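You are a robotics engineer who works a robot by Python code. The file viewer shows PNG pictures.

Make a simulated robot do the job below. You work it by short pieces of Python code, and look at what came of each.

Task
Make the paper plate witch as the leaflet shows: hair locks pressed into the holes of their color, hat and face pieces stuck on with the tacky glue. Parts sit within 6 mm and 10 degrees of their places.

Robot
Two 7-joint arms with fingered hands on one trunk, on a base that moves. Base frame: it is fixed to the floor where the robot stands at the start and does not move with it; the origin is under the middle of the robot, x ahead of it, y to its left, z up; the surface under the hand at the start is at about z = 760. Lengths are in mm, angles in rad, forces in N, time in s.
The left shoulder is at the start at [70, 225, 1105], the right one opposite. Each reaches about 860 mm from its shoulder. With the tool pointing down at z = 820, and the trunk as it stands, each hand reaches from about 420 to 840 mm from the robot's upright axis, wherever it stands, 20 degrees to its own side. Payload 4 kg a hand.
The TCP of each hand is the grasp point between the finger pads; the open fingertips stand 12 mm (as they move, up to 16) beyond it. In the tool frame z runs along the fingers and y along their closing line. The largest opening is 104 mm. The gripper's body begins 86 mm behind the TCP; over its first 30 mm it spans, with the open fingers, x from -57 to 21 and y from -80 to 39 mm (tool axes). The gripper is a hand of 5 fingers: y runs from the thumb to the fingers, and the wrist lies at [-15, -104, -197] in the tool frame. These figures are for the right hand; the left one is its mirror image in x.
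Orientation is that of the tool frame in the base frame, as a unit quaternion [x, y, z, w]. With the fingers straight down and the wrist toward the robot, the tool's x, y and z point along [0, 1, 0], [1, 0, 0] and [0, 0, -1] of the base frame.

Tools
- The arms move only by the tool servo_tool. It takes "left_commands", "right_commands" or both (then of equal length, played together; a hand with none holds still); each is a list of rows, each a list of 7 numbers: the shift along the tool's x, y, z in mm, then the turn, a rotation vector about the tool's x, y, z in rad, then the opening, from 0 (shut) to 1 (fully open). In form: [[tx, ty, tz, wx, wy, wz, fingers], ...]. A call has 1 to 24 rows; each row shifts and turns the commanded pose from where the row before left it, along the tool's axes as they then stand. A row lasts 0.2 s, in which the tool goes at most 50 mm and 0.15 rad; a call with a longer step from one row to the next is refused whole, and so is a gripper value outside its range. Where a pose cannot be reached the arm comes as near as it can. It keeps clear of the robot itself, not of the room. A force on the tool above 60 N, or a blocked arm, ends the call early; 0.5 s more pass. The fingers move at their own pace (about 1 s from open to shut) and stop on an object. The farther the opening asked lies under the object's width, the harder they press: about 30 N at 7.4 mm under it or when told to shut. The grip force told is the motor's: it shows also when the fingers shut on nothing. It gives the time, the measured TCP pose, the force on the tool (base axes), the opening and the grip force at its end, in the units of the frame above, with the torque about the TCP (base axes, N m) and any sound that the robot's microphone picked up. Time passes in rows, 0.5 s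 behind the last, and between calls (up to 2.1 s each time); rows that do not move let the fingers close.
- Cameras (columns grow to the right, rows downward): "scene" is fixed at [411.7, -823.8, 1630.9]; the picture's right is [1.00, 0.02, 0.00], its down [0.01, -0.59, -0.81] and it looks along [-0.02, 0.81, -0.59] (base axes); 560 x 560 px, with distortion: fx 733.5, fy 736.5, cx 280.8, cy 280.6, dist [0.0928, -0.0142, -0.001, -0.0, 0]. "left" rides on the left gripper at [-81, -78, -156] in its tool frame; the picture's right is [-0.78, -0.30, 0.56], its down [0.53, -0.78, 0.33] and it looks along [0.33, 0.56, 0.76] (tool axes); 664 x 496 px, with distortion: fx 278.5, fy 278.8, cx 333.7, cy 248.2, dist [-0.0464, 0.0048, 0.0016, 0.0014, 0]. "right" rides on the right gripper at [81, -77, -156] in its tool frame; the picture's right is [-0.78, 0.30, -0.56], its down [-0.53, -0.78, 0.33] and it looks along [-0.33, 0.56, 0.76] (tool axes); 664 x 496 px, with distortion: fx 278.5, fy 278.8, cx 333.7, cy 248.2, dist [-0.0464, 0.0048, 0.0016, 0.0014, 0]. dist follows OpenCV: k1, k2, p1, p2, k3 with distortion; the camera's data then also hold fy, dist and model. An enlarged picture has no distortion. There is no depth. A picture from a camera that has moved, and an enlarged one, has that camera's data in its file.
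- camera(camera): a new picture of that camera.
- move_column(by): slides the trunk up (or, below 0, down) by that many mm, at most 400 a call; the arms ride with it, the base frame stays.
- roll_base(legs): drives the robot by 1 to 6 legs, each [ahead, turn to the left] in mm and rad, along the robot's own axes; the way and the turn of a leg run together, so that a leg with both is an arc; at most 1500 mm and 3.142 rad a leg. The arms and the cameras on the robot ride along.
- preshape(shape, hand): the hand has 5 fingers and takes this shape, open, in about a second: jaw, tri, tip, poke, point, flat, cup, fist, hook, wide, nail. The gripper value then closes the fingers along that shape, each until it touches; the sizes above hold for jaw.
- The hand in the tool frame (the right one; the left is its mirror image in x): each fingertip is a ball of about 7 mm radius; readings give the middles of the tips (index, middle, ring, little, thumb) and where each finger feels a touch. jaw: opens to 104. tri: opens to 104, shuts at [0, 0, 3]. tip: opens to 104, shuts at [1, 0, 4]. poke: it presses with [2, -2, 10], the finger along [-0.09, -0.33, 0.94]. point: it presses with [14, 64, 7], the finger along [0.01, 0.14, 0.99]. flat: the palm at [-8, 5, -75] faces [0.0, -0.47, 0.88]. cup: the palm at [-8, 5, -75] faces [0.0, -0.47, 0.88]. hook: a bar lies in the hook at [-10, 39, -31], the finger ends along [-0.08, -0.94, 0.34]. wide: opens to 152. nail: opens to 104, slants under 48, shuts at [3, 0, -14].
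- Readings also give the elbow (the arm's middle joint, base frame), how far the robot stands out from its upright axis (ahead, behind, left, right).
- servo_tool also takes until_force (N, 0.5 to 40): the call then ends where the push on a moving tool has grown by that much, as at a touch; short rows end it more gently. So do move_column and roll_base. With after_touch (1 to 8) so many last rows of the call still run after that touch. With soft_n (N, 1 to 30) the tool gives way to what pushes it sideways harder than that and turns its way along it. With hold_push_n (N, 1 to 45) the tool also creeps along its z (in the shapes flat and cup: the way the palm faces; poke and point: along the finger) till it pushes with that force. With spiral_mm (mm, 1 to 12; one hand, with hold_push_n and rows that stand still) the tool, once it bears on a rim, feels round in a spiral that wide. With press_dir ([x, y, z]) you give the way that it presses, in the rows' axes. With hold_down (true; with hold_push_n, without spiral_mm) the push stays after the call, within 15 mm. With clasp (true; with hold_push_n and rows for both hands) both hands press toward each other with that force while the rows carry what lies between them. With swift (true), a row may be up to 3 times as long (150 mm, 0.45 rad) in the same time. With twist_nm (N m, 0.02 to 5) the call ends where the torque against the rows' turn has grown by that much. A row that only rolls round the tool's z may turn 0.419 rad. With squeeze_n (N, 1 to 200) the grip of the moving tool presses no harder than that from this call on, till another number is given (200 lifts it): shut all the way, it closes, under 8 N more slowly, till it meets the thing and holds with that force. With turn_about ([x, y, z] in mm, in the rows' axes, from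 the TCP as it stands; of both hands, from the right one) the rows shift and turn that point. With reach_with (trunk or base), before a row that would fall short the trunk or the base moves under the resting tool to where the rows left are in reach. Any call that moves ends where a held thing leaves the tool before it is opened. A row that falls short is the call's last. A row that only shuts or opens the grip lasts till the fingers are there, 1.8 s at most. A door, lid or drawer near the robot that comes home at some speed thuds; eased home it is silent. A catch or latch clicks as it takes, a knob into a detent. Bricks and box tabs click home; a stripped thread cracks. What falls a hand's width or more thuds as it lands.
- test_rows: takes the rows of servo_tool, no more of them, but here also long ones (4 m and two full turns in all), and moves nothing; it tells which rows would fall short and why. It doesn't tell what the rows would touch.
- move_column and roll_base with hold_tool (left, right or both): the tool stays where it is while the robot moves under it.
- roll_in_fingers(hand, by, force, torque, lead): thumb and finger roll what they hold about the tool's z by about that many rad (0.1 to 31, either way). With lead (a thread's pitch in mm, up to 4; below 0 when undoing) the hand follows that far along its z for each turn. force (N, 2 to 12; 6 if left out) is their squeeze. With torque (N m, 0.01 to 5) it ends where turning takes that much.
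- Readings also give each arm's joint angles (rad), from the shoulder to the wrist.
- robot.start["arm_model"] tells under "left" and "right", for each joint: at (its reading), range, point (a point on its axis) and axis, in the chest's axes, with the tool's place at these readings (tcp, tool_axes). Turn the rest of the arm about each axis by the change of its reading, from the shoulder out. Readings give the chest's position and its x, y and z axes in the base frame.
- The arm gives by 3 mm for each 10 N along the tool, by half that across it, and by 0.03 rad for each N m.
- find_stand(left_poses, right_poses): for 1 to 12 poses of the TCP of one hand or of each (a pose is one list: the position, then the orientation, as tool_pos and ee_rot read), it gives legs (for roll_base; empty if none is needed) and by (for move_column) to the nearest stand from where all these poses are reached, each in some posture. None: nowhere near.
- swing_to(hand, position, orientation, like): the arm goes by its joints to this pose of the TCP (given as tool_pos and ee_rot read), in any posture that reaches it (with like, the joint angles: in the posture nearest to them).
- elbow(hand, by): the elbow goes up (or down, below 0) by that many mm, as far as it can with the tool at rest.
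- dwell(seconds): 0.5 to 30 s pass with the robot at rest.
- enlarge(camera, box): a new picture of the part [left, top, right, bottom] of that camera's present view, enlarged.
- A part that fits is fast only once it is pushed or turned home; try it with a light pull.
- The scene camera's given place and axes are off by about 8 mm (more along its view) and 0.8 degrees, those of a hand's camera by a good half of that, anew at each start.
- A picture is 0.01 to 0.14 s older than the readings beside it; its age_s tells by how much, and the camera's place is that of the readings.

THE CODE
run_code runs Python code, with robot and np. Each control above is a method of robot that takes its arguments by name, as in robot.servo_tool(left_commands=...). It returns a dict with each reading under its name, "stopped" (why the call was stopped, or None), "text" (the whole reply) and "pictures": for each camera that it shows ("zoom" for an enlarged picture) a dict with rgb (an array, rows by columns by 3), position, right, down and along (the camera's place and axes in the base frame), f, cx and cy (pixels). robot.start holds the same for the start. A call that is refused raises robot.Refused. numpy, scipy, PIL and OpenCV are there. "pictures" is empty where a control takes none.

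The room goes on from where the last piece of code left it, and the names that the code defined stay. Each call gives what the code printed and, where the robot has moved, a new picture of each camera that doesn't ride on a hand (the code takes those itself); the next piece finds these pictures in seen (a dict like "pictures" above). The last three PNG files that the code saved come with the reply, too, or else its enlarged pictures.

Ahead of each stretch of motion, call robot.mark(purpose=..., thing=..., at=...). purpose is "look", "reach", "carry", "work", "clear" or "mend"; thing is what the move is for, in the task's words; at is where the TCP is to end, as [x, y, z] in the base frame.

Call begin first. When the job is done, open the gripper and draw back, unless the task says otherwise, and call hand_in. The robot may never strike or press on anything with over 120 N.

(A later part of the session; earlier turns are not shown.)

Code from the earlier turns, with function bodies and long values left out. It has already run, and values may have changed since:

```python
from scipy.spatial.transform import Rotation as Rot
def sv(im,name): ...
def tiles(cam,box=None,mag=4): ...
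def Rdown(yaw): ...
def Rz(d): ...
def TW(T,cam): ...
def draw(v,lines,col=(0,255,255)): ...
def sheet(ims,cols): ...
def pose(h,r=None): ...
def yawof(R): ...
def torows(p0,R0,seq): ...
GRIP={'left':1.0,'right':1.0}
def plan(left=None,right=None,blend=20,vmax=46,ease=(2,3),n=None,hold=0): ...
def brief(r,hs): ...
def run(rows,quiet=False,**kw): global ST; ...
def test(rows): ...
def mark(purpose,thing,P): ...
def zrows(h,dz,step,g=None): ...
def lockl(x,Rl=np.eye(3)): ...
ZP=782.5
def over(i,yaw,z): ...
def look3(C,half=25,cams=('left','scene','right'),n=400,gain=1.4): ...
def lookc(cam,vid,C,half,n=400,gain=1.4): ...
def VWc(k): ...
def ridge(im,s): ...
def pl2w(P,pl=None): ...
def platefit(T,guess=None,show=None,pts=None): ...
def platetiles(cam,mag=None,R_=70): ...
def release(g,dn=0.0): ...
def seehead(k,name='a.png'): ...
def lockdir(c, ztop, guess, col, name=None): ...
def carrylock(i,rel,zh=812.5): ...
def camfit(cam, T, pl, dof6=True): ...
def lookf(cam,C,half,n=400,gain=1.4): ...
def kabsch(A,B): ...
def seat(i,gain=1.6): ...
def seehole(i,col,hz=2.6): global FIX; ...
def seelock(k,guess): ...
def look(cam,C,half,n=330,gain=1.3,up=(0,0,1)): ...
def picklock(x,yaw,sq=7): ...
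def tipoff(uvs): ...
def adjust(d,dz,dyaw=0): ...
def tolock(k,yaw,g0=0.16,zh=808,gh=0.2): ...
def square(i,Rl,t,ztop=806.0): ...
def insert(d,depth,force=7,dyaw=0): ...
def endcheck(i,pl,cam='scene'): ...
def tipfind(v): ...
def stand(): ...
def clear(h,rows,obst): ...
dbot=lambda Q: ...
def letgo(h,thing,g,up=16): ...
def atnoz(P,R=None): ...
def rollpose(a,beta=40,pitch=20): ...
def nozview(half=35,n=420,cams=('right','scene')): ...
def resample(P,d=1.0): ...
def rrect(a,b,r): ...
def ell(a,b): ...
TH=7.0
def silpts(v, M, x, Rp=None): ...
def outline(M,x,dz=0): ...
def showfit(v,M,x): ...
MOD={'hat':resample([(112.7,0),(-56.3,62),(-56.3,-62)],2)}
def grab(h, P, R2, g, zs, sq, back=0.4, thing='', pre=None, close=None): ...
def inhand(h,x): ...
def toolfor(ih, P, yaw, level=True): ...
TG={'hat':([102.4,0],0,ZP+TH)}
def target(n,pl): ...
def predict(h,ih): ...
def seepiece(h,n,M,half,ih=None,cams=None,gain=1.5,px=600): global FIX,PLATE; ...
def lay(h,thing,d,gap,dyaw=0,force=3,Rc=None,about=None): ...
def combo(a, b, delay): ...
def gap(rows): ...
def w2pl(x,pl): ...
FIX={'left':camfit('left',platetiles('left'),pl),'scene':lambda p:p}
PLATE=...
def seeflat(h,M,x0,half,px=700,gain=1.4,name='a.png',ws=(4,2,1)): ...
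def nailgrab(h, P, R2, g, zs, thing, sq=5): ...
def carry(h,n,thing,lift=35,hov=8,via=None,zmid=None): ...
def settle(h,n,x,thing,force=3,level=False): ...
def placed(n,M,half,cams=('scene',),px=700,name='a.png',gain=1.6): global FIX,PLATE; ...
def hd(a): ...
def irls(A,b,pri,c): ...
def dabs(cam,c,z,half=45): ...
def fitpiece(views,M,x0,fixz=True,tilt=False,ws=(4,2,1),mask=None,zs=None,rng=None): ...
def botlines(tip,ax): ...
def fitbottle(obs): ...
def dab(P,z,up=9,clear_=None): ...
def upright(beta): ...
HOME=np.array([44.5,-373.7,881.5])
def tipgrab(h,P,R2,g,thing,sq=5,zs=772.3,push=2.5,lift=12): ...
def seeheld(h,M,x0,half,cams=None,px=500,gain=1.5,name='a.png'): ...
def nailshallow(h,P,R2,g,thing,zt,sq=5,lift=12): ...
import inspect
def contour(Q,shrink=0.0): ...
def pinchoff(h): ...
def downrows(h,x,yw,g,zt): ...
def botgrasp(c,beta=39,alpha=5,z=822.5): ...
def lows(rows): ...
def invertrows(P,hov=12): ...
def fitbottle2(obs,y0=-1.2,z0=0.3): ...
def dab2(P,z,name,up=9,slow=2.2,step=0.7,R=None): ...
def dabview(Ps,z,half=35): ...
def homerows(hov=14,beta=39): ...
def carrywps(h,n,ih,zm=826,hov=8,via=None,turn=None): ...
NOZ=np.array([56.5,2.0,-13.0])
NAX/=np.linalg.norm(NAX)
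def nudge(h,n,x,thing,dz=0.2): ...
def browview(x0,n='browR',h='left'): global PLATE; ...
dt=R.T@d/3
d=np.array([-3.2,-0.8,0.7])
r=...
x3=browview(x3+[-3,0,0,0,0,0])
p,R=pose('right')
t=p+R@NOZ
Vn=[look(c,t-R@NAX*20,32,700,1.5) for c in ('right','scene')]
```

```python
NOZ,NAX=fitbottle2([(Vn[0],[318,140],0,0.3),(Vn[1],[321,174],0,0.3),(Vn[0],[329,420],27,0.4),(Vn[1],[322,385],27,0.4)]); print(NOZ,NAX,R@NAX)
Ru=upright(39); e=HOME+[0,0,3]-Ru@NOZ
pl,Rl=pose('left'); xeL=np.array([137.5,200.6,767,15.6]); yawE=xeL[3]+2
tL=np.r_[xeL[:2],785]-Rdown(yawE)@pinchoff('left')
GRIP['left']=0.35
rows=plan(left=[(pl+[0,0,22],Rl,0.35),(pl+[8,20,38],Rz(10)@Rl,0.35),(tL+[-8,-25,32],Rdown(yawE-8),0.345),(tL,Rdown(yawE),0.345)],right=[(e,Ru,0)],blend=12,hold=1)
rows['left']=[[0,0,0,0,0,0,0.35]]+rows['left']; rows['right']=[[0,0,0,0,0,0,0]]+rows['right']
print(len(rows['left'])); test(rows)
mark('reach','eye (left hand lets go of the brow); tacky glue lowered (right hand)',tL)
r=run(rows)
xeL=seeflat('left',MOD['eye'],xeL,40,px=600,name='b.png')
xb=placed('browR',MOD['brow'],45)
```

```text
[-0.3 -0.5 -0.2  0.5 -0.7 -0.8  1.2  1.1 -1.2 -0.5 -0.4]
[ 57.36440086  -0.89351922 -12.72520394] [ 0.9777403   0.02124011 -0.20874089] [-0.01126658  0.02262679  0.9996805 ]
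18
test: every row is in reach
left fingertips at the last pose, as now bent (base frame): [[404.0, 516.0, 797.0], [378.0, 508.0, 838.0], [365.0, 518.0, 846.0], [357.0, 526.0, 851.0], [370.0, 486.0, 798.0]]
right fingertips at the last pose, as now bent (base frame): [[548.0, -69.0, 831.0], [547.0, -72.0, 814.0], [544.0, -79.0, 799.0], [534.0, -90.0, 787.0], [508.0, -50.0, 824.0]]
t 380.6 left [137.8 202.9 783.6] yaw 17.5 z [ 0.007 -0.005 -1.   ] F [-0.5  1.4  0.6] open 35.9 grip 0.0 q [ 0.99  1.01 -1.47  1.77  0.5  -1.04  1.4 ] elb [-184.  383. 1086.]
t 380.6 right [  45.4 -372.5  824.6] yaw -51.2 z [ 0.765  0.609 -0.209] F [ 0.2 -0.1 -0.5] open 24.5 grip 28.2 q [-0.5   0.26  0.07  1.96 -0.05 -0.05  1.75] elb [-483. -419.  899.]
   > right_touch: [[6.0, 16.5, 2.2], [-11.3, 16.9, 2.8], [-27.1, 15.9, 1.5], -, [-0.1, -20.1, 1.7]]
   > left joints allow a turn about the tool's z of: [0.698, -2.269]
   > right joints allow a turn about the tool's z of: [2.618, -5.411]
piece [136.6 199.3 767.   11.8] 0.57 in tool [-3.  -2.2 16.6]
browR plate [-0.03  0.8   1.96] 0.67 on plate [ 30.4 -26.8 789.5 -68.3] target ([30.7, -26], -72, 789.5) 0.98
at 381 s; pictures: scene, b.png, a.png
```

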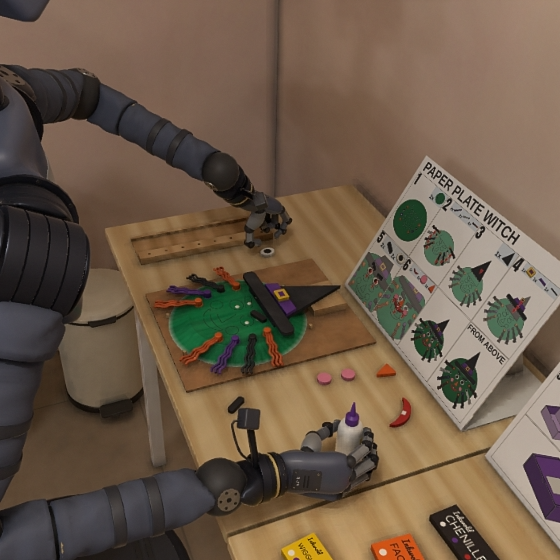

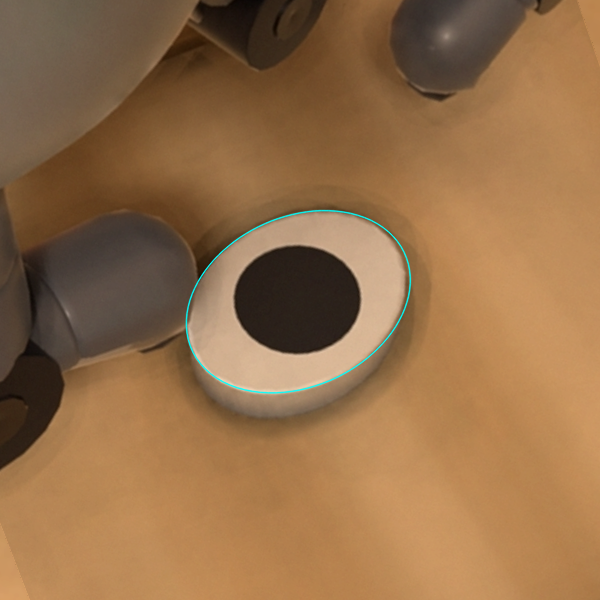

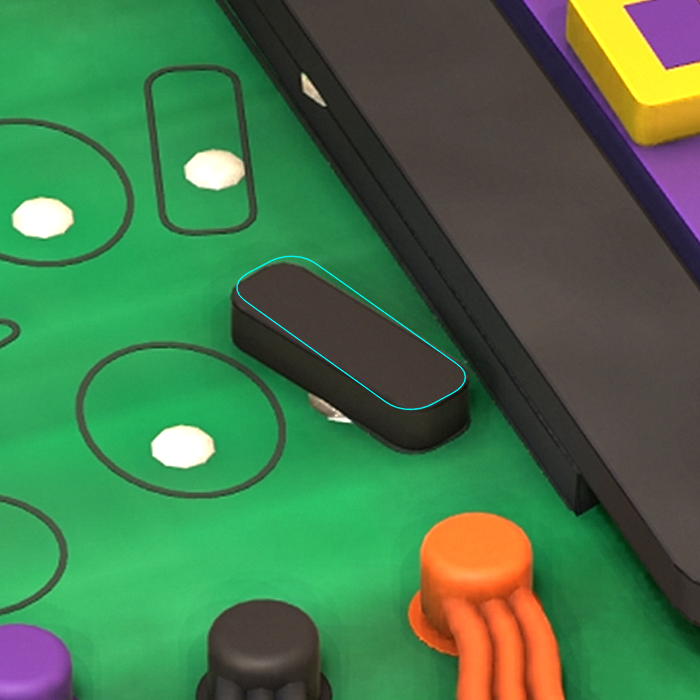

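```python
xeL[3]=13.5
rl,t=downrows('left',xeL,17.5,0.345,756.6); mark('reach','eye',t)
r=run({'left':rl,'right':zrows('right',-1.0,1.0)+[[0,0,0,0,0,0,0]]*(len(rl)-1)},until_force=3); print('aim',t.round(1))
p,R=pose('right'); mark('carry','tacky glue',p-[0,0,2]); r=run({'right':zrows('right',-6,0.8)},until_force=1.8)
p,R=pose('right'); print('tip',p+R@NOZ)
x=seeflat('left',MOD['eye'],xeL,40,px=600,name='b.png')
```

```text
t 382.4 left [136.3 202.7 755.7] yaw 17.4 z [-0.004 -0.001 -1.   ] F [-0.4  0.4  0.3] open 35.9 grip 0.1 q [ 0.94  0.97 -1.48  1.71  0.46 -1.    1.43] elb [-179.  377. 1072.]
t 382.4 right [  45.6 -372.2  824.6] yaw -51.3 z [ 0.766  0.609 -0.208] F [ 0.   0.  -1.3] open 24.5 grip 28.1 q [-0.5   0.26  0.07  1.96 -0.05 -0.05  1.75] elb [-479. -421.  899.]
   > right_touch: [[5.5, 16.1, 1.6], [-11.5, 15.7, 3.2], [-26.6, 15.7, 0.5], -, [-0.1, -19.9, 2.8]]
   > left joints allow a turn about the tool's z of: [0.698, -2.443]
   > right joints allow a turn about the tool's z of: [2.618, -5.411]
aim [136.5 201.9 756.6]
STOPPED stopped in row 5 (right hand): the force on the tool changed by as much as was asked; the commanded pose now lies on the row's line, as far along as the tool got
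t 384.0 right [  44.5 -373.5  821.9] yaw -51.2 z [ 0.765  0.609 -0.209] F [-0.1 -0.5 -0.9] open 24.4 grip 28.3 q [-0.5   0.26  0.07  1.95 -0.05 -0.04  1.75] elb [-480. -420.  902.]
   > right_touch: [[6.2, 15.8, 2.4], [-9.9, 16.4, 3.2], [-26.9, 16.5, 0.9], -, [-0.1, -20.8, 2.3]]
   > right joints allow a turn about the tool's z of: [2.618, -5.411]
   > stopped in row 5 (right hand): the force on the tool changed by as much as was asked; the commanded pose now lies on the row's line, as far along as the tool got
tip [  42.75721414 -372.08056101  880.62149395]
piece [138.7 199.2 767.   16.1] 0.89 in tool [ -4.1   1.3 -11.1]
at 384 s; pictures: scene, b.png
```

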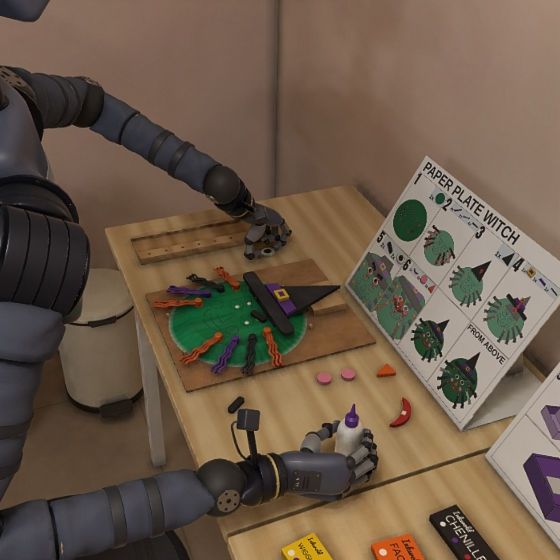

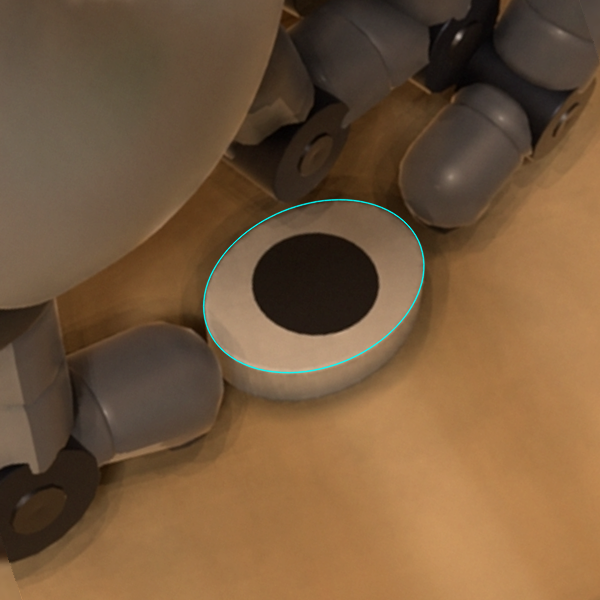

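```python
GE=0.235; p,R=pose('left'); mark('reach','eye (left hand closes); right hand lets go of the tacky glue',p)
r=run({'left':[[-1.2,1.6,-0.4,0,0,-0.035,0.345],[0,0,0,0,0,0,GE],[0,0,0,0,0,0,GE]],'right':[[0,0,0,0,0,0,0.66]]*3},squeeze_n=5); print(r['left_fingertips'])
x=seeflat('left',MOD['eye'],x,40,px=600,name='b.png'); xeL=x.copy()
T=TW(tiles('scene',[215,385,285,490],5),'scene'); v=look('scene',[-73,-204,765],30,600,1.6); xbR,q=fitpiece([v],MOD['brow'],np.array([-73,-204,767,33.]),ws=(4,2,1)); print(xbR.round(1),q)
v2=look('scene',[44,-373,830],75,600,1.4)
sv(np.hstack([showfit(v,MOD['brow'],xbR),draw(v2,botlines(HOME,np.array([0.001,0,1.])))]),'a.png')
```

```text
t 385.2 left [137.9 202.2 756. ] yaw 19.4 z [-0.003  0.    -1.   ] F [-0.5  0.9  1.4] open 26.6 grip 4.8 q [ 0.94  0.96 -1.47  1.7   0.46 -1.03  1.45] elb [-175.  372. 1068.]
t 385.2 right [  44.6 -373.6  822.2] yaw -51.3 z [ 0.766  0.609 -0.208] F [ 0.4  0.6 -0.1] open 66.5 grip 0.1 q [-0.5   0.26  0.07  1.95 -0.05 -0.04  1.75] elb [-480. -420.  902.]
   > left_mean force: [-0.43, -0.12, 0.69]
   > left_touch: [[-0.5, 14.5, -10.6], -, -, -, [1.2, -17.1, -8.1]]
   > right_mean force: [0.21, -0.25, 0.0]
   > left joints allow a turn about the tool's z of: [0.698, -2.618]
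   > right joints allow a turn about the tool's z of: [2.618, -5.411]
[[-2.6, 19.5, -13.9], [9.7, -3.4, -51.5], [25.0, -7.8, -58.5], [35.6, -8.1, -64.7], [-2.3, -22.5, -14.3]]
piece [137.3 200.9 767.   16. ] 0.8 in tool [ -1.   -1.1 -11. ]
[ -76.2 -203.3  767.    34.8    0.    -0. ] 1.0
at 385 s; pictures: scene, b.png, a.png
```

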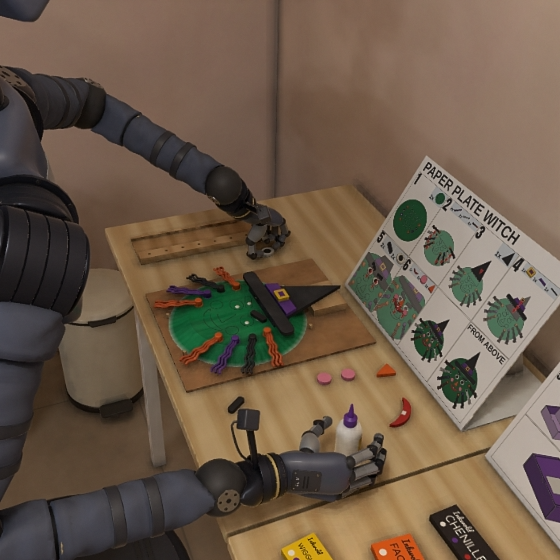

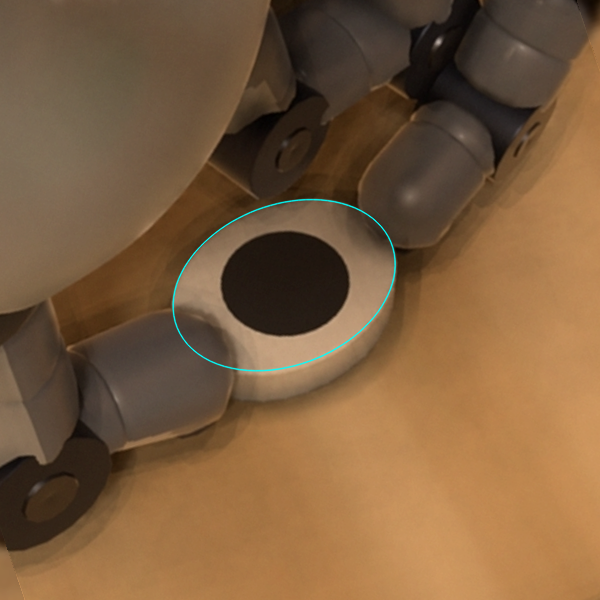

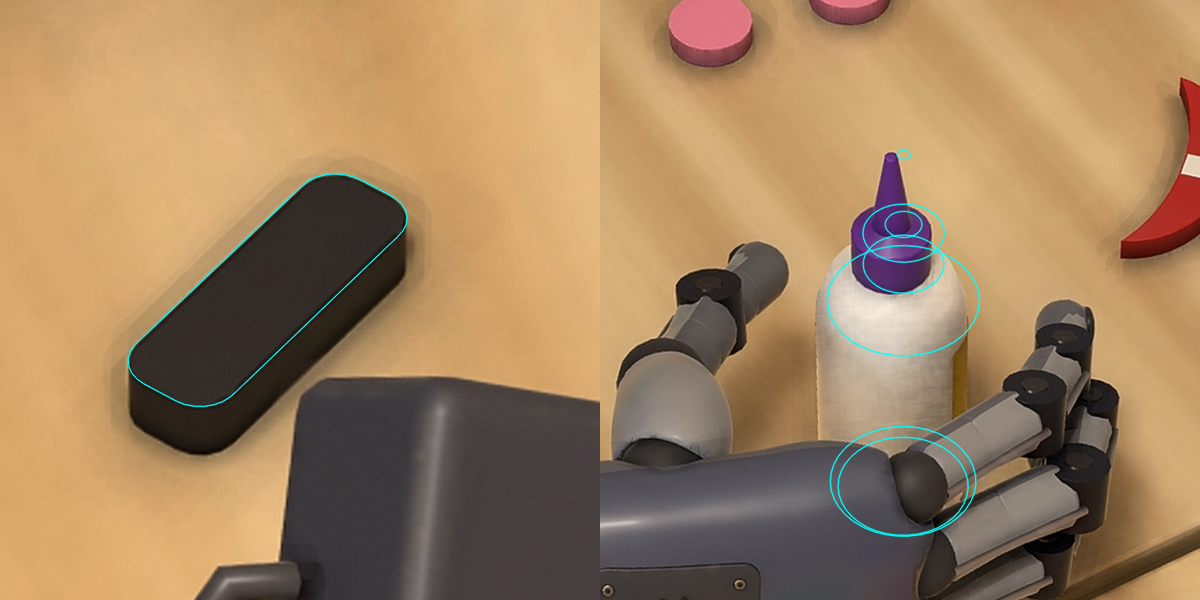

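```python
HB=np.array([41.3,-373.])
def botd(Q): return np.where(Q[:,2]<850,np.linalg.norm(Q[:,:2]-HB,axis=1)-19,np.hypot(np.linalg.norm(Q[:,:2]-HB,axis=1)-8,np.maximum(Q[:,2]-882,0)))
def carrywps(h,n,ih,g,zm=826,hov=8,turn=None,yawoff=0):
    P,yw=target(n,PLATE); pt,Rt=toolfor(ih,P+[0,0,hov],yw+yawoff,False); p,R=pose(h)
    turn=(yawof(Rt)-yawof(R)+180)%360-180 if turn is None else turn
    return [(np.r_[p[:2],zm-14],R,g),(np.r_[pt[:2],zm],Rt,g,turn),(pt,Rt,g)],pt
IHL=inhand('left',xeL); IHL=(np.array([-1.3,-1.0,-10.6]),IHL[1])
wl,pt=carrywps('left','eyeR',IHL,GE); print(pt,yawof(wl[-1][1]))
pr,Rr=pose('right'); yawB=xbR[3]+8; tR=np.r_[xbR[:2],806]-Rdown(yawB)@pinchoff('right')
from scipy.spatial.transform import Slerp
def slerp(Ra,Rb,t): return Slerp([0,1],Rot.from_matrix([Ra,Rb]))(t).as_matrix()
wr=[(pr-42*Rr[:,2],Rr,0.66),(np.array([-50,-375,840.]),slerp(Rr,Rdown(yawB),0.25),0.66),(tR+[0,-15,12],Rdown(yawB),0.66),(tR,Rdown(yawB),0.66)]
rows=plan(left=wl,right=wr,blend=14,hold=1); print(len(rows['left']),gap(rows)); print(clear('right',rows['right'],botd)); print(clear('right',rows['right'],lambda Q:Q[:,2]-760)); test(rows)
```

```text
[  9.34233833 -25.82093824 786.9       ] -84.64713793319868
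19 [464. 489. 480. 471. 464. 453. 441. 426. 406. 362. 318. 276. 234. 194.
 155. 123. 109. 101. 101.]
[ 40.  46.  35.  34.  32.  25.  20.  20.  26.  28.  37.  51.  72.  95.
 116. 131. 144. 152. 152.]
[29. 38. 46. 55. 64. 62. 58. 55. 53. 51. 50. 50. 50. 51. 53. 55. 50. 42.
 42.]
test: every row is in reach
left fingertips at the last pose, as now bent (base frame): [[368.0, 223.0, 802.0], [366.0, 249.0, 839.0], [379.0, 260.0, 847.0], [388.0, 266.0, 853.0], [347.0, 261.0, 803.0]]
right fingertips at the last pose, as now bent (base frame): [[363.0, 84.0, 803.0], [378.0, 78.0, 803.0], [394.0, 70.0, 807.0], [407.0, 66.0, 819.0], [335.0, 5.0, 804.0]]
at 385 s; pictures: scene
```

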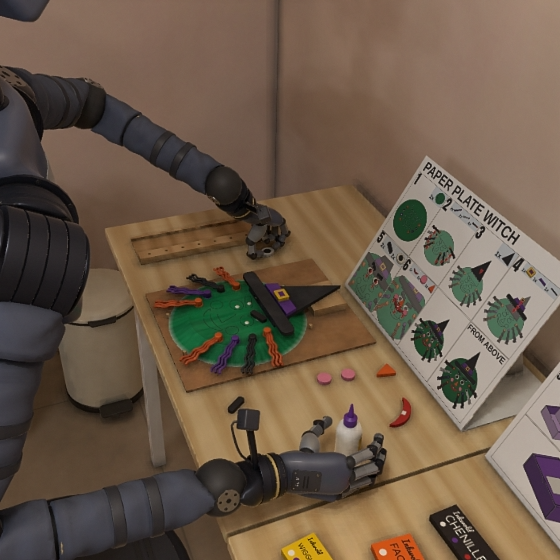

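```python
mark('carry','eye (left hand); right hand goes to the other brow',pt); r=run(rows); IH=IHL
def seerel(h,n,M,half,ih,gain=1.6,px=650,scene=True):
    global PLATE,FIX
    pl,vs=platefit(platetiles('scene')); print('plate',pl.round(2),vs)
    ok=vs>0.3 and np.linalg.norm(pl[:2]-PLATE[:2])<6
    if ok: PLATE=pl
    FIX={'scene':lambda p:p}; FIX[h]=camfit(h,platetiles(h),PLATE)
    x0=predict(h,ih); cams=[h]+(['scene'] if ok and scene else []); V=[lookf(c,x0[:3],half,px,gain) for c in cams]
    x,q=fitpiece(V,M,x0,len(V)==1,len(V)>1,zs=0.3); P,yw=target(n,PLATE)
    print('pred',x0.round(1),'fit',x.round(1),q,'target',P.round(1),round(yw,1))
    sv(sheet([np.array(draw(dict(v,rgb=showfit(v,M,x)),[outline(M,np.r_[P,yw],-TH)],(255,0,255))) for v in V],len(V)),'a.png'); return x
x=seerel('left','eyeR',MOD['eye'],42,IHL)
```

```text
t 389.5 left [ 10.1 -25.7 786.7] yaw -84.3 z [ 0.     0.002 -1.   ] F [ 0.1 -0.5  0.2] open 26.0 grip 2.6 q [ 1.22  0.79 -1.78  1.86  1.5  -0.61 -0.51] elb [-112.  338. 1100.]
t 389.5 right [ -73.7 -204.8  807.2] yaw 42.9 z [-0.006 -0.001 -1.   ] F [ 0.   0.  -0.2] open 68.8 grip 0.1 q [ 0.42  0.89 -1.1   2.36  0.43 -1.11  0.57] elb [-247. -577.  993.]
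   > left_touch: [[-0.6, 15.0, -7.3], -, -, -, [1.1, -16.7, -8.5]]
   > left joints allow a turn about the tool's z of: [2.967, -2.094]
   > right joints allow a turn about the tool's z of: [1.745, -4.712]
plate [0.   0.84 2.01] 0.15
left plate seen at offset [-1.74  1.33 -0.08 -0.83] vis 0.64
pred [  8.7 -24.9 797.3 -87.7  -0.   -0. ] fit [ 12.2 -26.9 794.1 -96.7  -0.   -0. ] 0.74 target [  8.  -24.9 789.5] -88.0
at 389 s; pictures: scene, a.png
```

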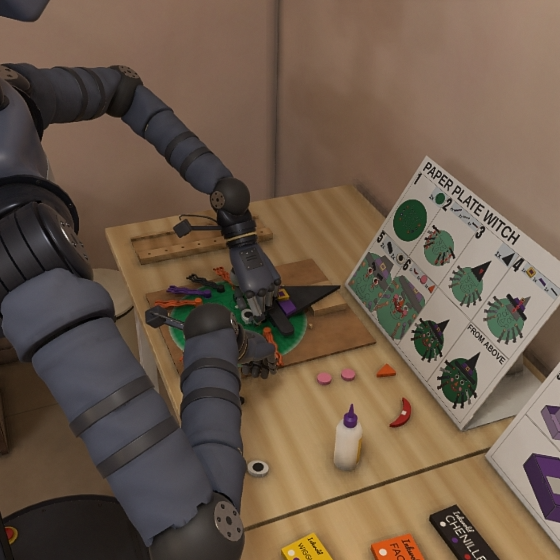

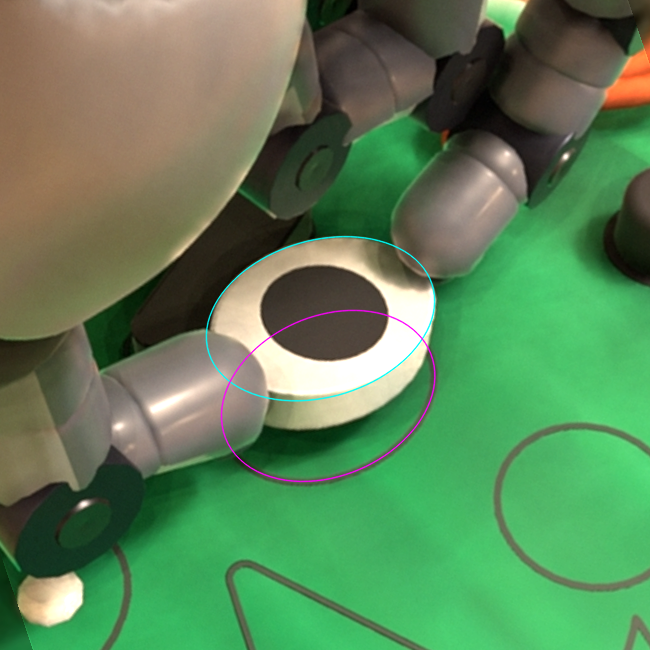

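```python
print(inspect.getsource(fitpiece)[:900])
x0=predict('left',IHL); V=[lookf(c,x0[:3],36,650,1.3) for c in ('left','scene')]
x,q=fitpiece(V,MOD['eye'],x0,False,True,zs=0.3); print(x.round(1),q)
P,yw=target('eyeR',PLATE)
sv(sheet([np.array(draw(dict(v,rgb=draw(v,[outline(MOD['eye'],x),outline(ell(16.2,16.2),x)])),[outline(MOD['eye'],np.r_[P,yw],-TH)],(255,0,255))) for v in V],2),'a.png')
```

```text
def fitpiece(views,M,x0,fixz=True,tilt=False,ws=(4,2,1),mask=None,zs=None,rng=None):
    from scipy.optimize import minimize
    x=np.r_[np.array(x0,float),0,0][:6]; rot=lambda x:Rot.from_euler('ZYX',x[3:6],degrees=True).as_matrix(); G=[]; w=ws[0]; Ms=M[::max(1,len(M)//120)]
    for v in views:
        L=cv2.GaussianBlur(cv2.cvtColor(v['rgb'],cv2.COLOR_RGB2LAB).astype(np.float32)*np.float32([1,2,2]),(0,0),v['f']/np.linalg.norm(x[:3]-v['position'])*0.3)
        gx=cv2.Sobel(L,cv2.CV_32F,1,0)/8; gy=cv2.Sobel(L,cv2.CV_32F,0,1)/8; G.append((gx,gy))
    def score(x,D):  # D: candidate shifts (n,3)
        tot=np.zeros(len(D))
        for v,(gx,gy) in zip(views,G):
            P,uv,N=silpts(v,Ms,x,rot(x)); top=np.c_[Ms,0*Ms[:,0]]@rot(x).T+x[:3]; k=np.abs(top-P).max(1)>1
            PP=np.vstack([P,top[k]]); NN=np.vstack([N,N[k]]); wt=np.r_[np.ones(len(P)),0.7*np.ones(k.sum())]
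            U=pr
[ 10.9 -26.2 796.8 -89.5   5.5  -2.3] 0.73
at 389 s; pictures: a.png
```

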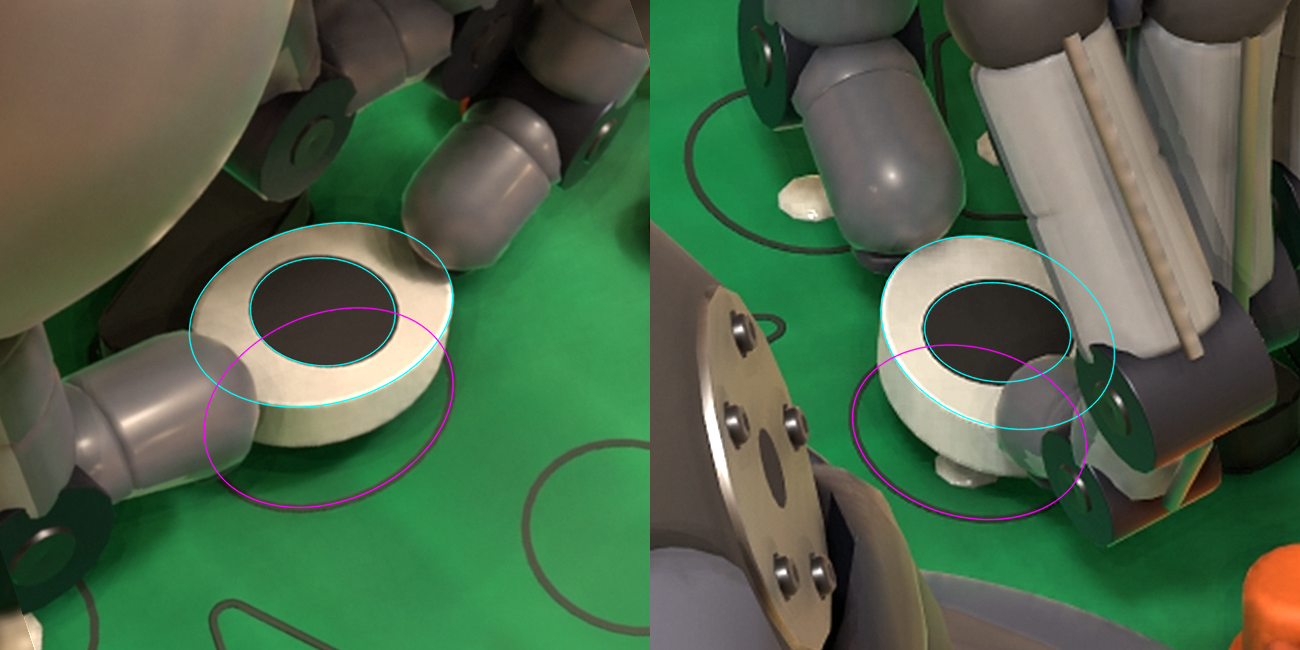

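```python
def lay2(h,n,x,thing,g,force=2.0,over=3.0,step=1.2,dy=None):
    P,yw=target(n,PLATE); dy=(yw-x[3]+180)%360-180 if dy is None else dy; gap=x[2]-P[2]; p,R=pose(h); Rc=Rz(dy); R2=Rc@R
    p2=x[:3]+Rc@(p-x[:3])+np.r_[P[:2]-x[:2],-gap]; mark('carry',thing,p2)
    hs=[min(gap,max(gap-1.5,4.5))]+[k for k in np.arange(3.0,-over-0.01,-step) if k<gap-1.5]
    seq=([(p+(p2+[0,0,hs[0]]-p)/2,Rz(dy/2)@R,g)] if abs(dy)>6 else [])+[(p2+[0,0,k],R2,g) for k in hs]
    r=run({h:torows(p,R,seq)},until_force=force); print('aim',p2.round(1)); return r
TG['eyeR']=([6.8,-26],-90,ZP+TH); TG['eyeL']=([6.9,26],90,ZP+TH)
r=lay2('left','eyeR',x,'eye',GE)
def seen2(h,n,M,x0,half=36,gain=1.3,cams=None):
    global PLATE
    pl,vs=platefit(platetiles('scene'))
    if vs>0.3 and np.linalg.norm(pl[:2]-PLATE[:2])<6: PLATE=pl
    FIX['scene']=lambda p:p; FIX[h]=camfit(h,platetiles(h),PLATE)
    V=[lookf(c,x0[:3],half,650,gain) for c in (cams or (h,'scene'))]; x,q=fitpiece(V,M,x0,False,True,zs=0.3); P,yw=target(n,PLATE)
    print('plate',pl.round(1),vs,'fit',x.round(1),q,'target',P.round(1),round(yw,1))
    sv(sheet([np.array(draw(dict(v,rgb=draw(v,[outline(M,x)])),[outline(M,np.r_[P,yw],-TH)],(255,0,255))) for v in V],len(V)),'a.png'); return x
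P,yw=target('eyeR',PLATE); x=seen2('left','eyeR',MOD['eye'],np.r_[P,yw,0,0])
```

```text
STOPPED stopped in row 7 (left hand): the force on the tool changed by as much as was asked; the commanded pose now lies on the row's line, as far along as the tool got
t 391.3 left [  6.1 -25.4 780.6] yaw -83.3 z [ 0.  0. -1.] F [-0.3  0.1  1. ] open 27.0 grip 3.5 q [ 1.2   0.79 -1.79  1.86  1.46 -0.59 -0.47] elb [-117.  338. 1098.]
   > left_touch: [[-1.3, 16.4, -7.2], -, -, -, [1.1, -16.5, -8.3]]
   > left joints allow a turn about the tool's z of: [2.967, -2.094]
   > stopped in row 7 (left hand): the force on the tool changed by as much as was asked; the commanded pose now lies on the row's line, as far along as the tool got
aim [  6.9 -24.5 779.4]
left plate seen at offset [-0.83  0.44 -0.03 -0.13] vis 0.59
plate [0.  0.8 2. ] 0.11 fit [  7.5 -25.5 790.5 -89.    3.9  -1.7] 0.73 target [  7.7 -25.  789.5] -88.0
at 391 s; pictures: scene, a.png
```

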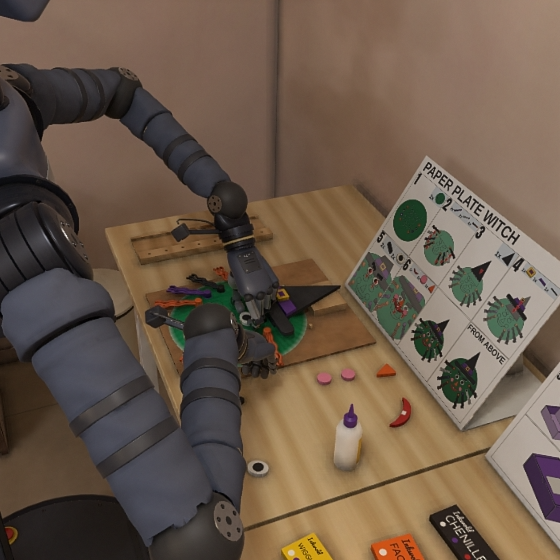

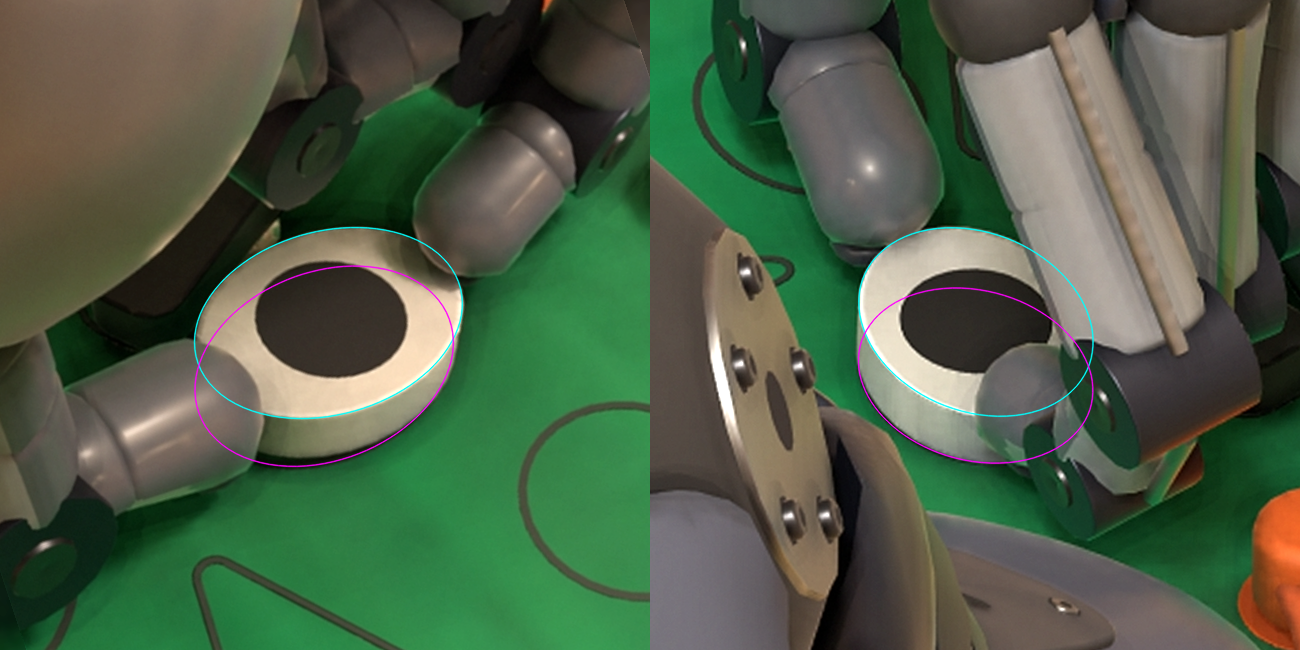

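```python
mark('reach','brow',tR); r=robot.preshape(shape='nail',hand='right'); ST=r; GRIP['right']=1.0; brief(r,['right'])
pl,Rl=pose('left'); LW_=np.array([10,175,850.]); tR=np.r_[xbR[:2],780]-Rdown(yawB)@pinchoff('right')
GRIP['left']=0.335; GRIP['right']=0.375
rows=plan(left=[(pl+[0,0,24],Rl,0.335),(pl+[0,30,50],Rl,0.335),(LW_,Rdown(-70),0.3)],right=[(pose('right')[0]-[0,0,2],Rdown(yawB),0.375),(tR,Rdown(yawB),0.375)],blend=12,hold=1)
rows['left']=[[0,0,0,0,0,0,0.335]]+rows['left']; rows['right']=[[0,0,0,0,0,0,0.375]]+rows['right']; print(len(rows['left'])); test(rows)
mark('reach','brow (right hand); left hand lets go of the eye and draws back',tR); r=run(rows); print(r['right_fingertips'])
x=seeflat('right',MOD['brow'],xbR,40,px=600,name='b.png',gain=1.8)
v=look('left',np.r_[pl2w([10,0],PLATE),786],60,700,1.3); sv(v['rgb'],'a.png')
```

```text
t 392.2 right [ -73.7 -204.8  807.4] yaw 42.9 z [-0.006 -0.001 -1.   ] F [-0.5 -1.   0.7] open 95.9 grip 0.0 q [ 0.42  0.89 -1.1   2.36  0.42 -1.11  0.57] elb [-247. -577.  993.]
   > left_touch: [[-0.9, 15.9, -8.2], -, -, -, [0.5, -16.5, -7.5]]
10
test: every row is in reach
left fingertips at the last pose, as now bent (base frame): [[292.0, 411.0, 862.0], [285.0, 437.0, 902.0], [295.0, 449.0, 909.0], [303.0, 458.0, 915.0], [264.0, 442.0, 865.0]]
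right fingertips at the last pose, as now bent (base frame): [[375.0, 95.0, 777.0], [359.0, 37.0, 827.0], [372.0, 27.0, 831.0], [383.0, 22.0, 839.0], [328.0, -9.0, 778.0]]
t 395.6 left [  9.6 175.9 849.5] yaw -70.0 z [ 0.002 -0.006 -1.   ] F [ 0.4 -0.4 -0.5] open 31.4 grip 0.0 q [ 1.24  1.35 -1.66  1.93  1.88 -0.72 -0.91] elb [-258.  436. 1162.]
t 395.6 right [ -74.4 -203.7  779.8] yaw 42.9 z [-0.006 -0.001 -1.   ] F [0.2 0.4 0.3] open 40.5 grip 0.1 q [ 0.37  0.87 -1.13  2.29  0.37 -1.03  0.56] elb [-257. -574.  985.]
   > left joints allow a turn about the tool's z of: [2.793, -0.349]
   > right joints allow a turn about the tool's z of: [1.745, -4.538]
[[2.7, 27.1, -14.1], [-9.5, -4.4, -46.9], [-25.1, -7.7, -55.2], [-37.4, -8.6, -62.4], [0.4, -27.0, -14.5]]
piece [ -76.4 -203.5  767.    34.7] 1.0 in tool [ 1.4 -1.2 12.8]
at 396 s; pictures: scene, b.png, a.png
```

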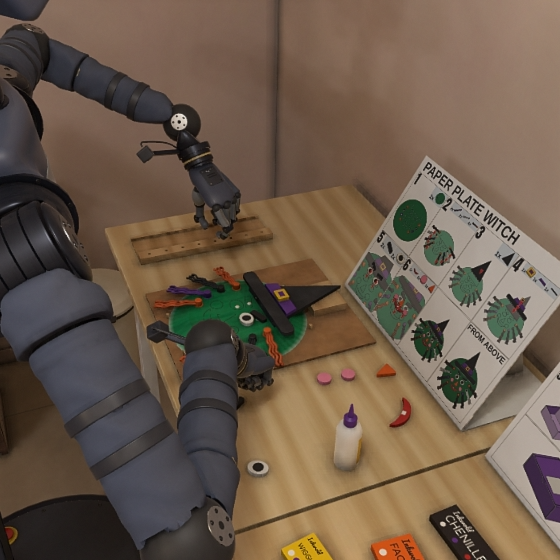

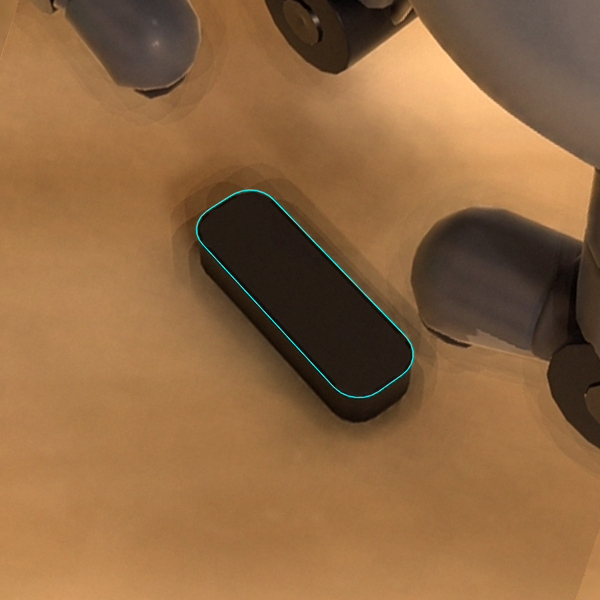

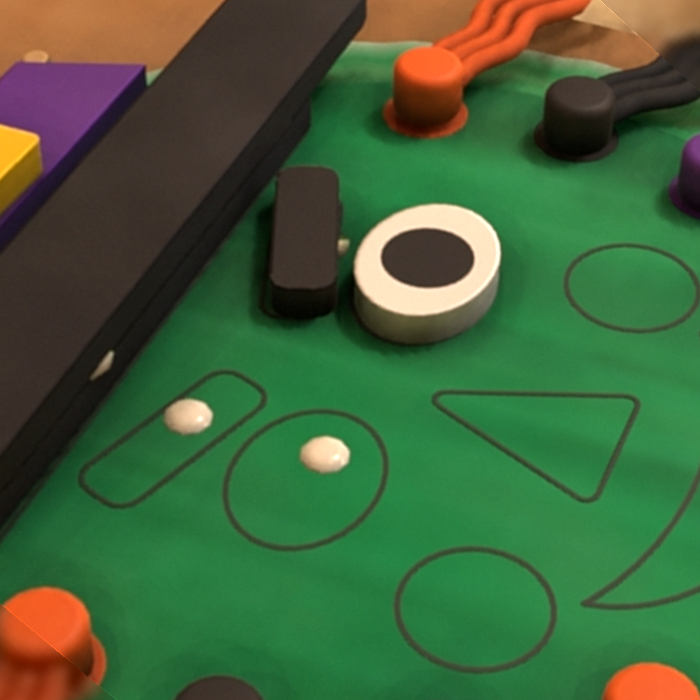

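```python
def pinchoff(h): return np.array([-2.0,-0.6,0]) if h=='left' else np.array([1.6,-0.4,0])
xbR=x.copy(); rows,t=downrows('right',xbR,xbR[3]+8,0.375,757.4); mark('reach','brow',t)
r=run({'right':rows},until_force=2.5); print('aim',t.round(1))
x=seeflat('right',MOD['brow'],xbR,36,px=600,name='b.png',gain=1.8)
```

```text
t 397.2 right [ -75.2 -204.4  758.1] yaw 42.4 z [ 0.005  0.004 -1.   ] F [-0.3 -0.2 -0.8] open 40.5 grip 0.2 q [ 0.33  0.86 -1.13  2.24  0.3  -0.98  0.57] elb [-268. -572.  979.]
   > right joints allow a turn about the tool's z of: [1.92, -4.538]
aim [ -75.  -204.5  757.4]
piece [ -78.2 -202.3  767.    34.7] 0.97 in tool [ 3.6 -0.8 -8.9]
at 397 s; pictures: scene, b.png
```

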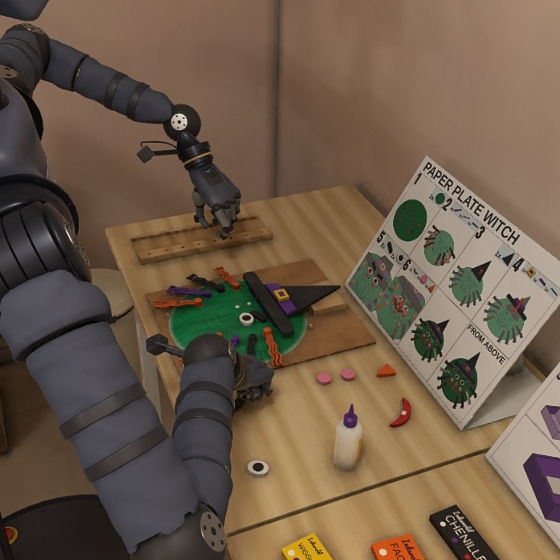

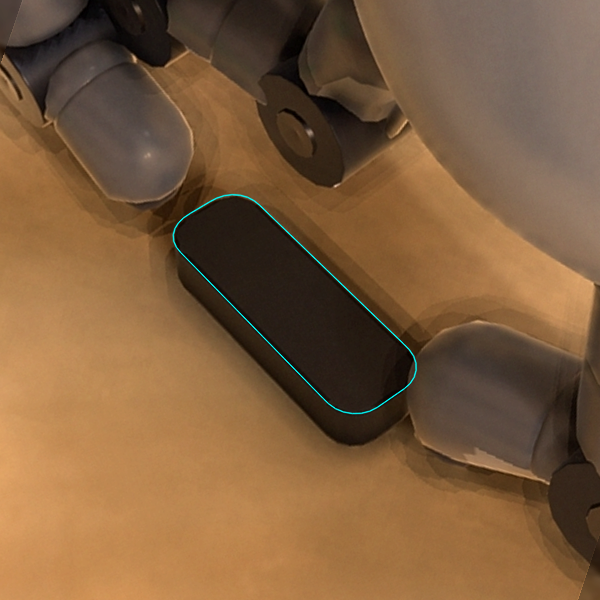

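```python
GB_=0.245
r=run({'right':[[1.7,-0.4,0.2,0,0,0,0.375],[0,0,0,0,0,0,GB_],[0,0,0,0,0,0,GB_]]},squeeze_n=5); print(r['right_fingertips'])
x=seeflat('right',MOD['brow'],x,36,px=600,name='b.png',gain=1.8)
```

```text
t 398.9 right [ -75.4 -203.4  758.9] yaw 42.4 z [ 0.005  0.004 -1.   ] F [-1.2  0.1  2.1] open 30.4 grip 4.9 q [ 0.32  0.86 -1.13  2.24  0.3  -0.98  0.57] elb [-267. -573.  975.]
   > left_mean force: [0.22, 0.09, 0.13]
   > right_mean force: [-0.23, -0.56, 1.11]
   > right_touch: [[-0.3, 17.2, -8.0], -, -, -, [0.8, -18.0, -7.6]]
   > right joints allow a turn about the tool's z of: [1.92, -4.538]
[[2.2, 22.0, -14.3], [-9.4, -3.9, -53.7], [-24.5, -7.9, -61.8], [-36.2, -8.0, -67.1], [2.3, -23.3, -15.7]]
piece [ -78.  -204.1  767.    34.8] 0.85 in tool [ 1.3 -2.3 -8.1]
at 399 s; pictures: scene, b.png
```

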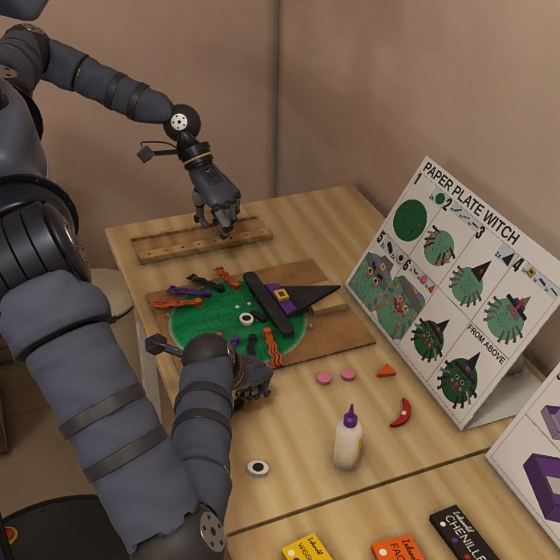

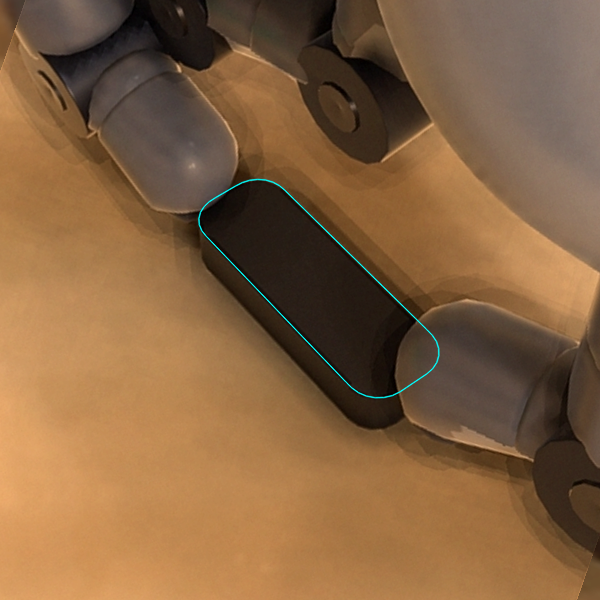

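```python
r=run({'right':[[0,0,1.1,0,0,0,GB_],[0,0,1.1,0,0,0,GB_],[0,0,0,0,0,0,GB_]]},until_force=6); print(r['right_fingertips'])
p,R=pose('right'); mark('carry','brow',p+[0,0,14]); r=run({'right':[[0,0,-4,0,0,0,GB_],[0,0,-5,0,0,0,GB_],[0,0,-5,0,0,0,GB_]]}); print(r['right_fingertips'])
p,R=pose('right'); x0=np.r_[x[:2],p[2]+9.3,x[3],0,0]
x=seeheld('right',MOD['brow'],x0,34,cams=['right','left'],gain=1.9)
```

```text
t 399.6 right [ -75.2 -203.2  758.4] yaw 42.3 z [ 0.009  0.006 -1.   ] F [-0.7 -0.8  6.2] open 30.5 grip 5.0 q [ 0.32  0.86 -1.13  2.24  0.3  -0.97  0.57] elb [-267. -573.  975.]
   > right_touch: [[0.3, 17.4, -8.5], -, -, -, [1.1, -18.1, -7.6]]
   > right joints allow a turn about the tool's z of: [1.92, -4.538]
[[2.2, 22.0, -14.3], [-8.6, -3.6, -56.8], [-25.0, -4.9, -64.0], [-37.2, -6.1, -70.0], [2.3, -23.3, -15.7]]
t 400.5 right [ -76.4 -203.9  768. ] yaw 42.3 z [ 0.007  0.003 -1.   ] F [-0.9  0.3  0.4] open 30.0 grip 5.1 q [ 0.34  0.87 -1.13  2.27  0.32 -1.01  0.57] elb [-264. -574.  979.]
   > right_touch: [[-0.6, 17.0, -8.1], -, -, -, [1.5, -18.9, -7.2]]
   > right joints allow a turn about the tool's z of: [1.92, -4.712]
[[2.2, 22.0, -14.3], [-8.6, -3.6, -56.8], [-25.0, -4.9, -64.0], [-37.2, -6.1, -70.0], [2.3, -23.3, -15.7]]
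held [ -75.5 -203.6  774.5   34.5    0.    -2. ] 0.77 in tool [-0.4  0.9 -6.5]
at 401 s; pictures: scene, a.png
```

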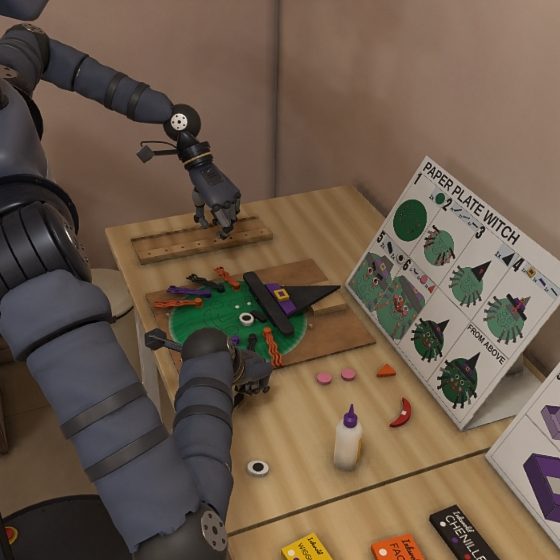

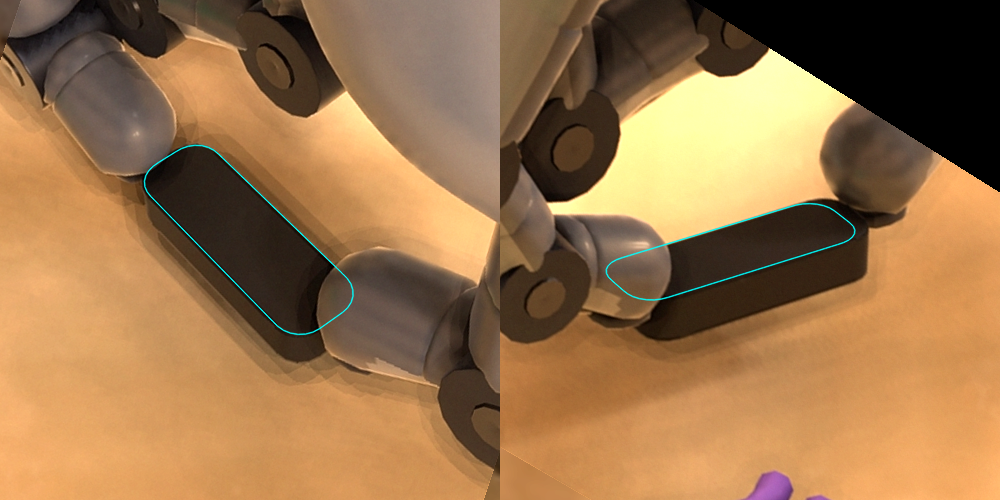

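```python
TG['browL']=([31.0,26],72,ZP+TH)
IHR=(np.array([1.0,-1.2,-8.3]),inhand('right',np.r_[x[:3],34.6,0,0])[1])
wr,pt=carrywps('right','browL',IHR,GB_,zm=818); rows=plan(right=wr,blend=16,hold=1,vmax=40); print(len(rows['right']),pt,yawof(wr[-1][1])); test(rows)
mark('carry','brow',pt); r=run(rows)
def seen3(h,n,M,x0,half=36,gain=1.3,cams=('right','left'),tilt=True):
    global PLATE
    pl,vs=platefit(platetiles('scene'))
    if vs>0.3 and np.linalg.norm(pl[:2]-PLATE[:2])<6: PLATE=pl
    FIX['scene']=lambda p:p
    for c in cams:
        if c!='scene': FIX[c]=camfit(c,platetiles(c),PLATE)
    V=[lookf(c,x0[:3],half,600,gain) for c in cams]; x,q=fitpiece(V,M,x0,False,tilt,zs=0.3); P,yw=target(n,PLATE)
    print('plate',pl.round(1),vs,'pred',np.round(x0,1),'fit',x.round(1),q,'target',P.round(1),round(yw,1))
    sv(sheet([np.array(draw(dict(v,rgb=draw(v,[outline(M,x)])),[outline(M,np.r_[P,yw],-TH)],(255,0,255))) for v in V],len(V)),'a.png'); return x
x=seen3('right','browL',MOD['brow'],predict('right',IHR),42,1.7)
```

```text
11 [ 31.22770335  28.88186652 789.2       ] 81.66063475514873
test: every row is in reach
right fingertips at the last pose, as now bent (base frame): [[349.0, 321.0, 804.0], [366.0, 300.0, 847.0], [382.0, 302.0, 854.0], [394.0, 304.0, 860.0], [361.0, 277.0, 805.0]]
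t 402.9 right [ 29.6  29.8 789.8] yaw 82.0 z [ 0.003 -0.005 -1.   ] F [ 0.2  0.6 -0.3] open 30.0 grip 5.4 q [ 0.86  0.14 -1.28  1.49  1.   -1.02 -0.26] elb [ -93. -363.  980.]
   > right_touch: [[-1.8, 17.0, -8.0], -, -, -, [0.5, -17.6, -6.3]]
   > right joints allow a turn about the tool's z of: [1.571, -1.396]
right plate seen at offset [-0.48  2.02  0.08 -0.91] vis 0.58
left plate seen at offset [-0.53  0.88 -0.03 -0.94] vis 0.56
plate [0.  0.8 2. ] 0.22 pred [ 28.4  28.8 798.1  74.3   0.6  -0.1] fit [ 27.7  27.8 799.7  73.7   1.1  -0.4] 0.67 target [ 30.1  27.8 789.5] 74.0
at 403 s; pictures: scene, a.png
```

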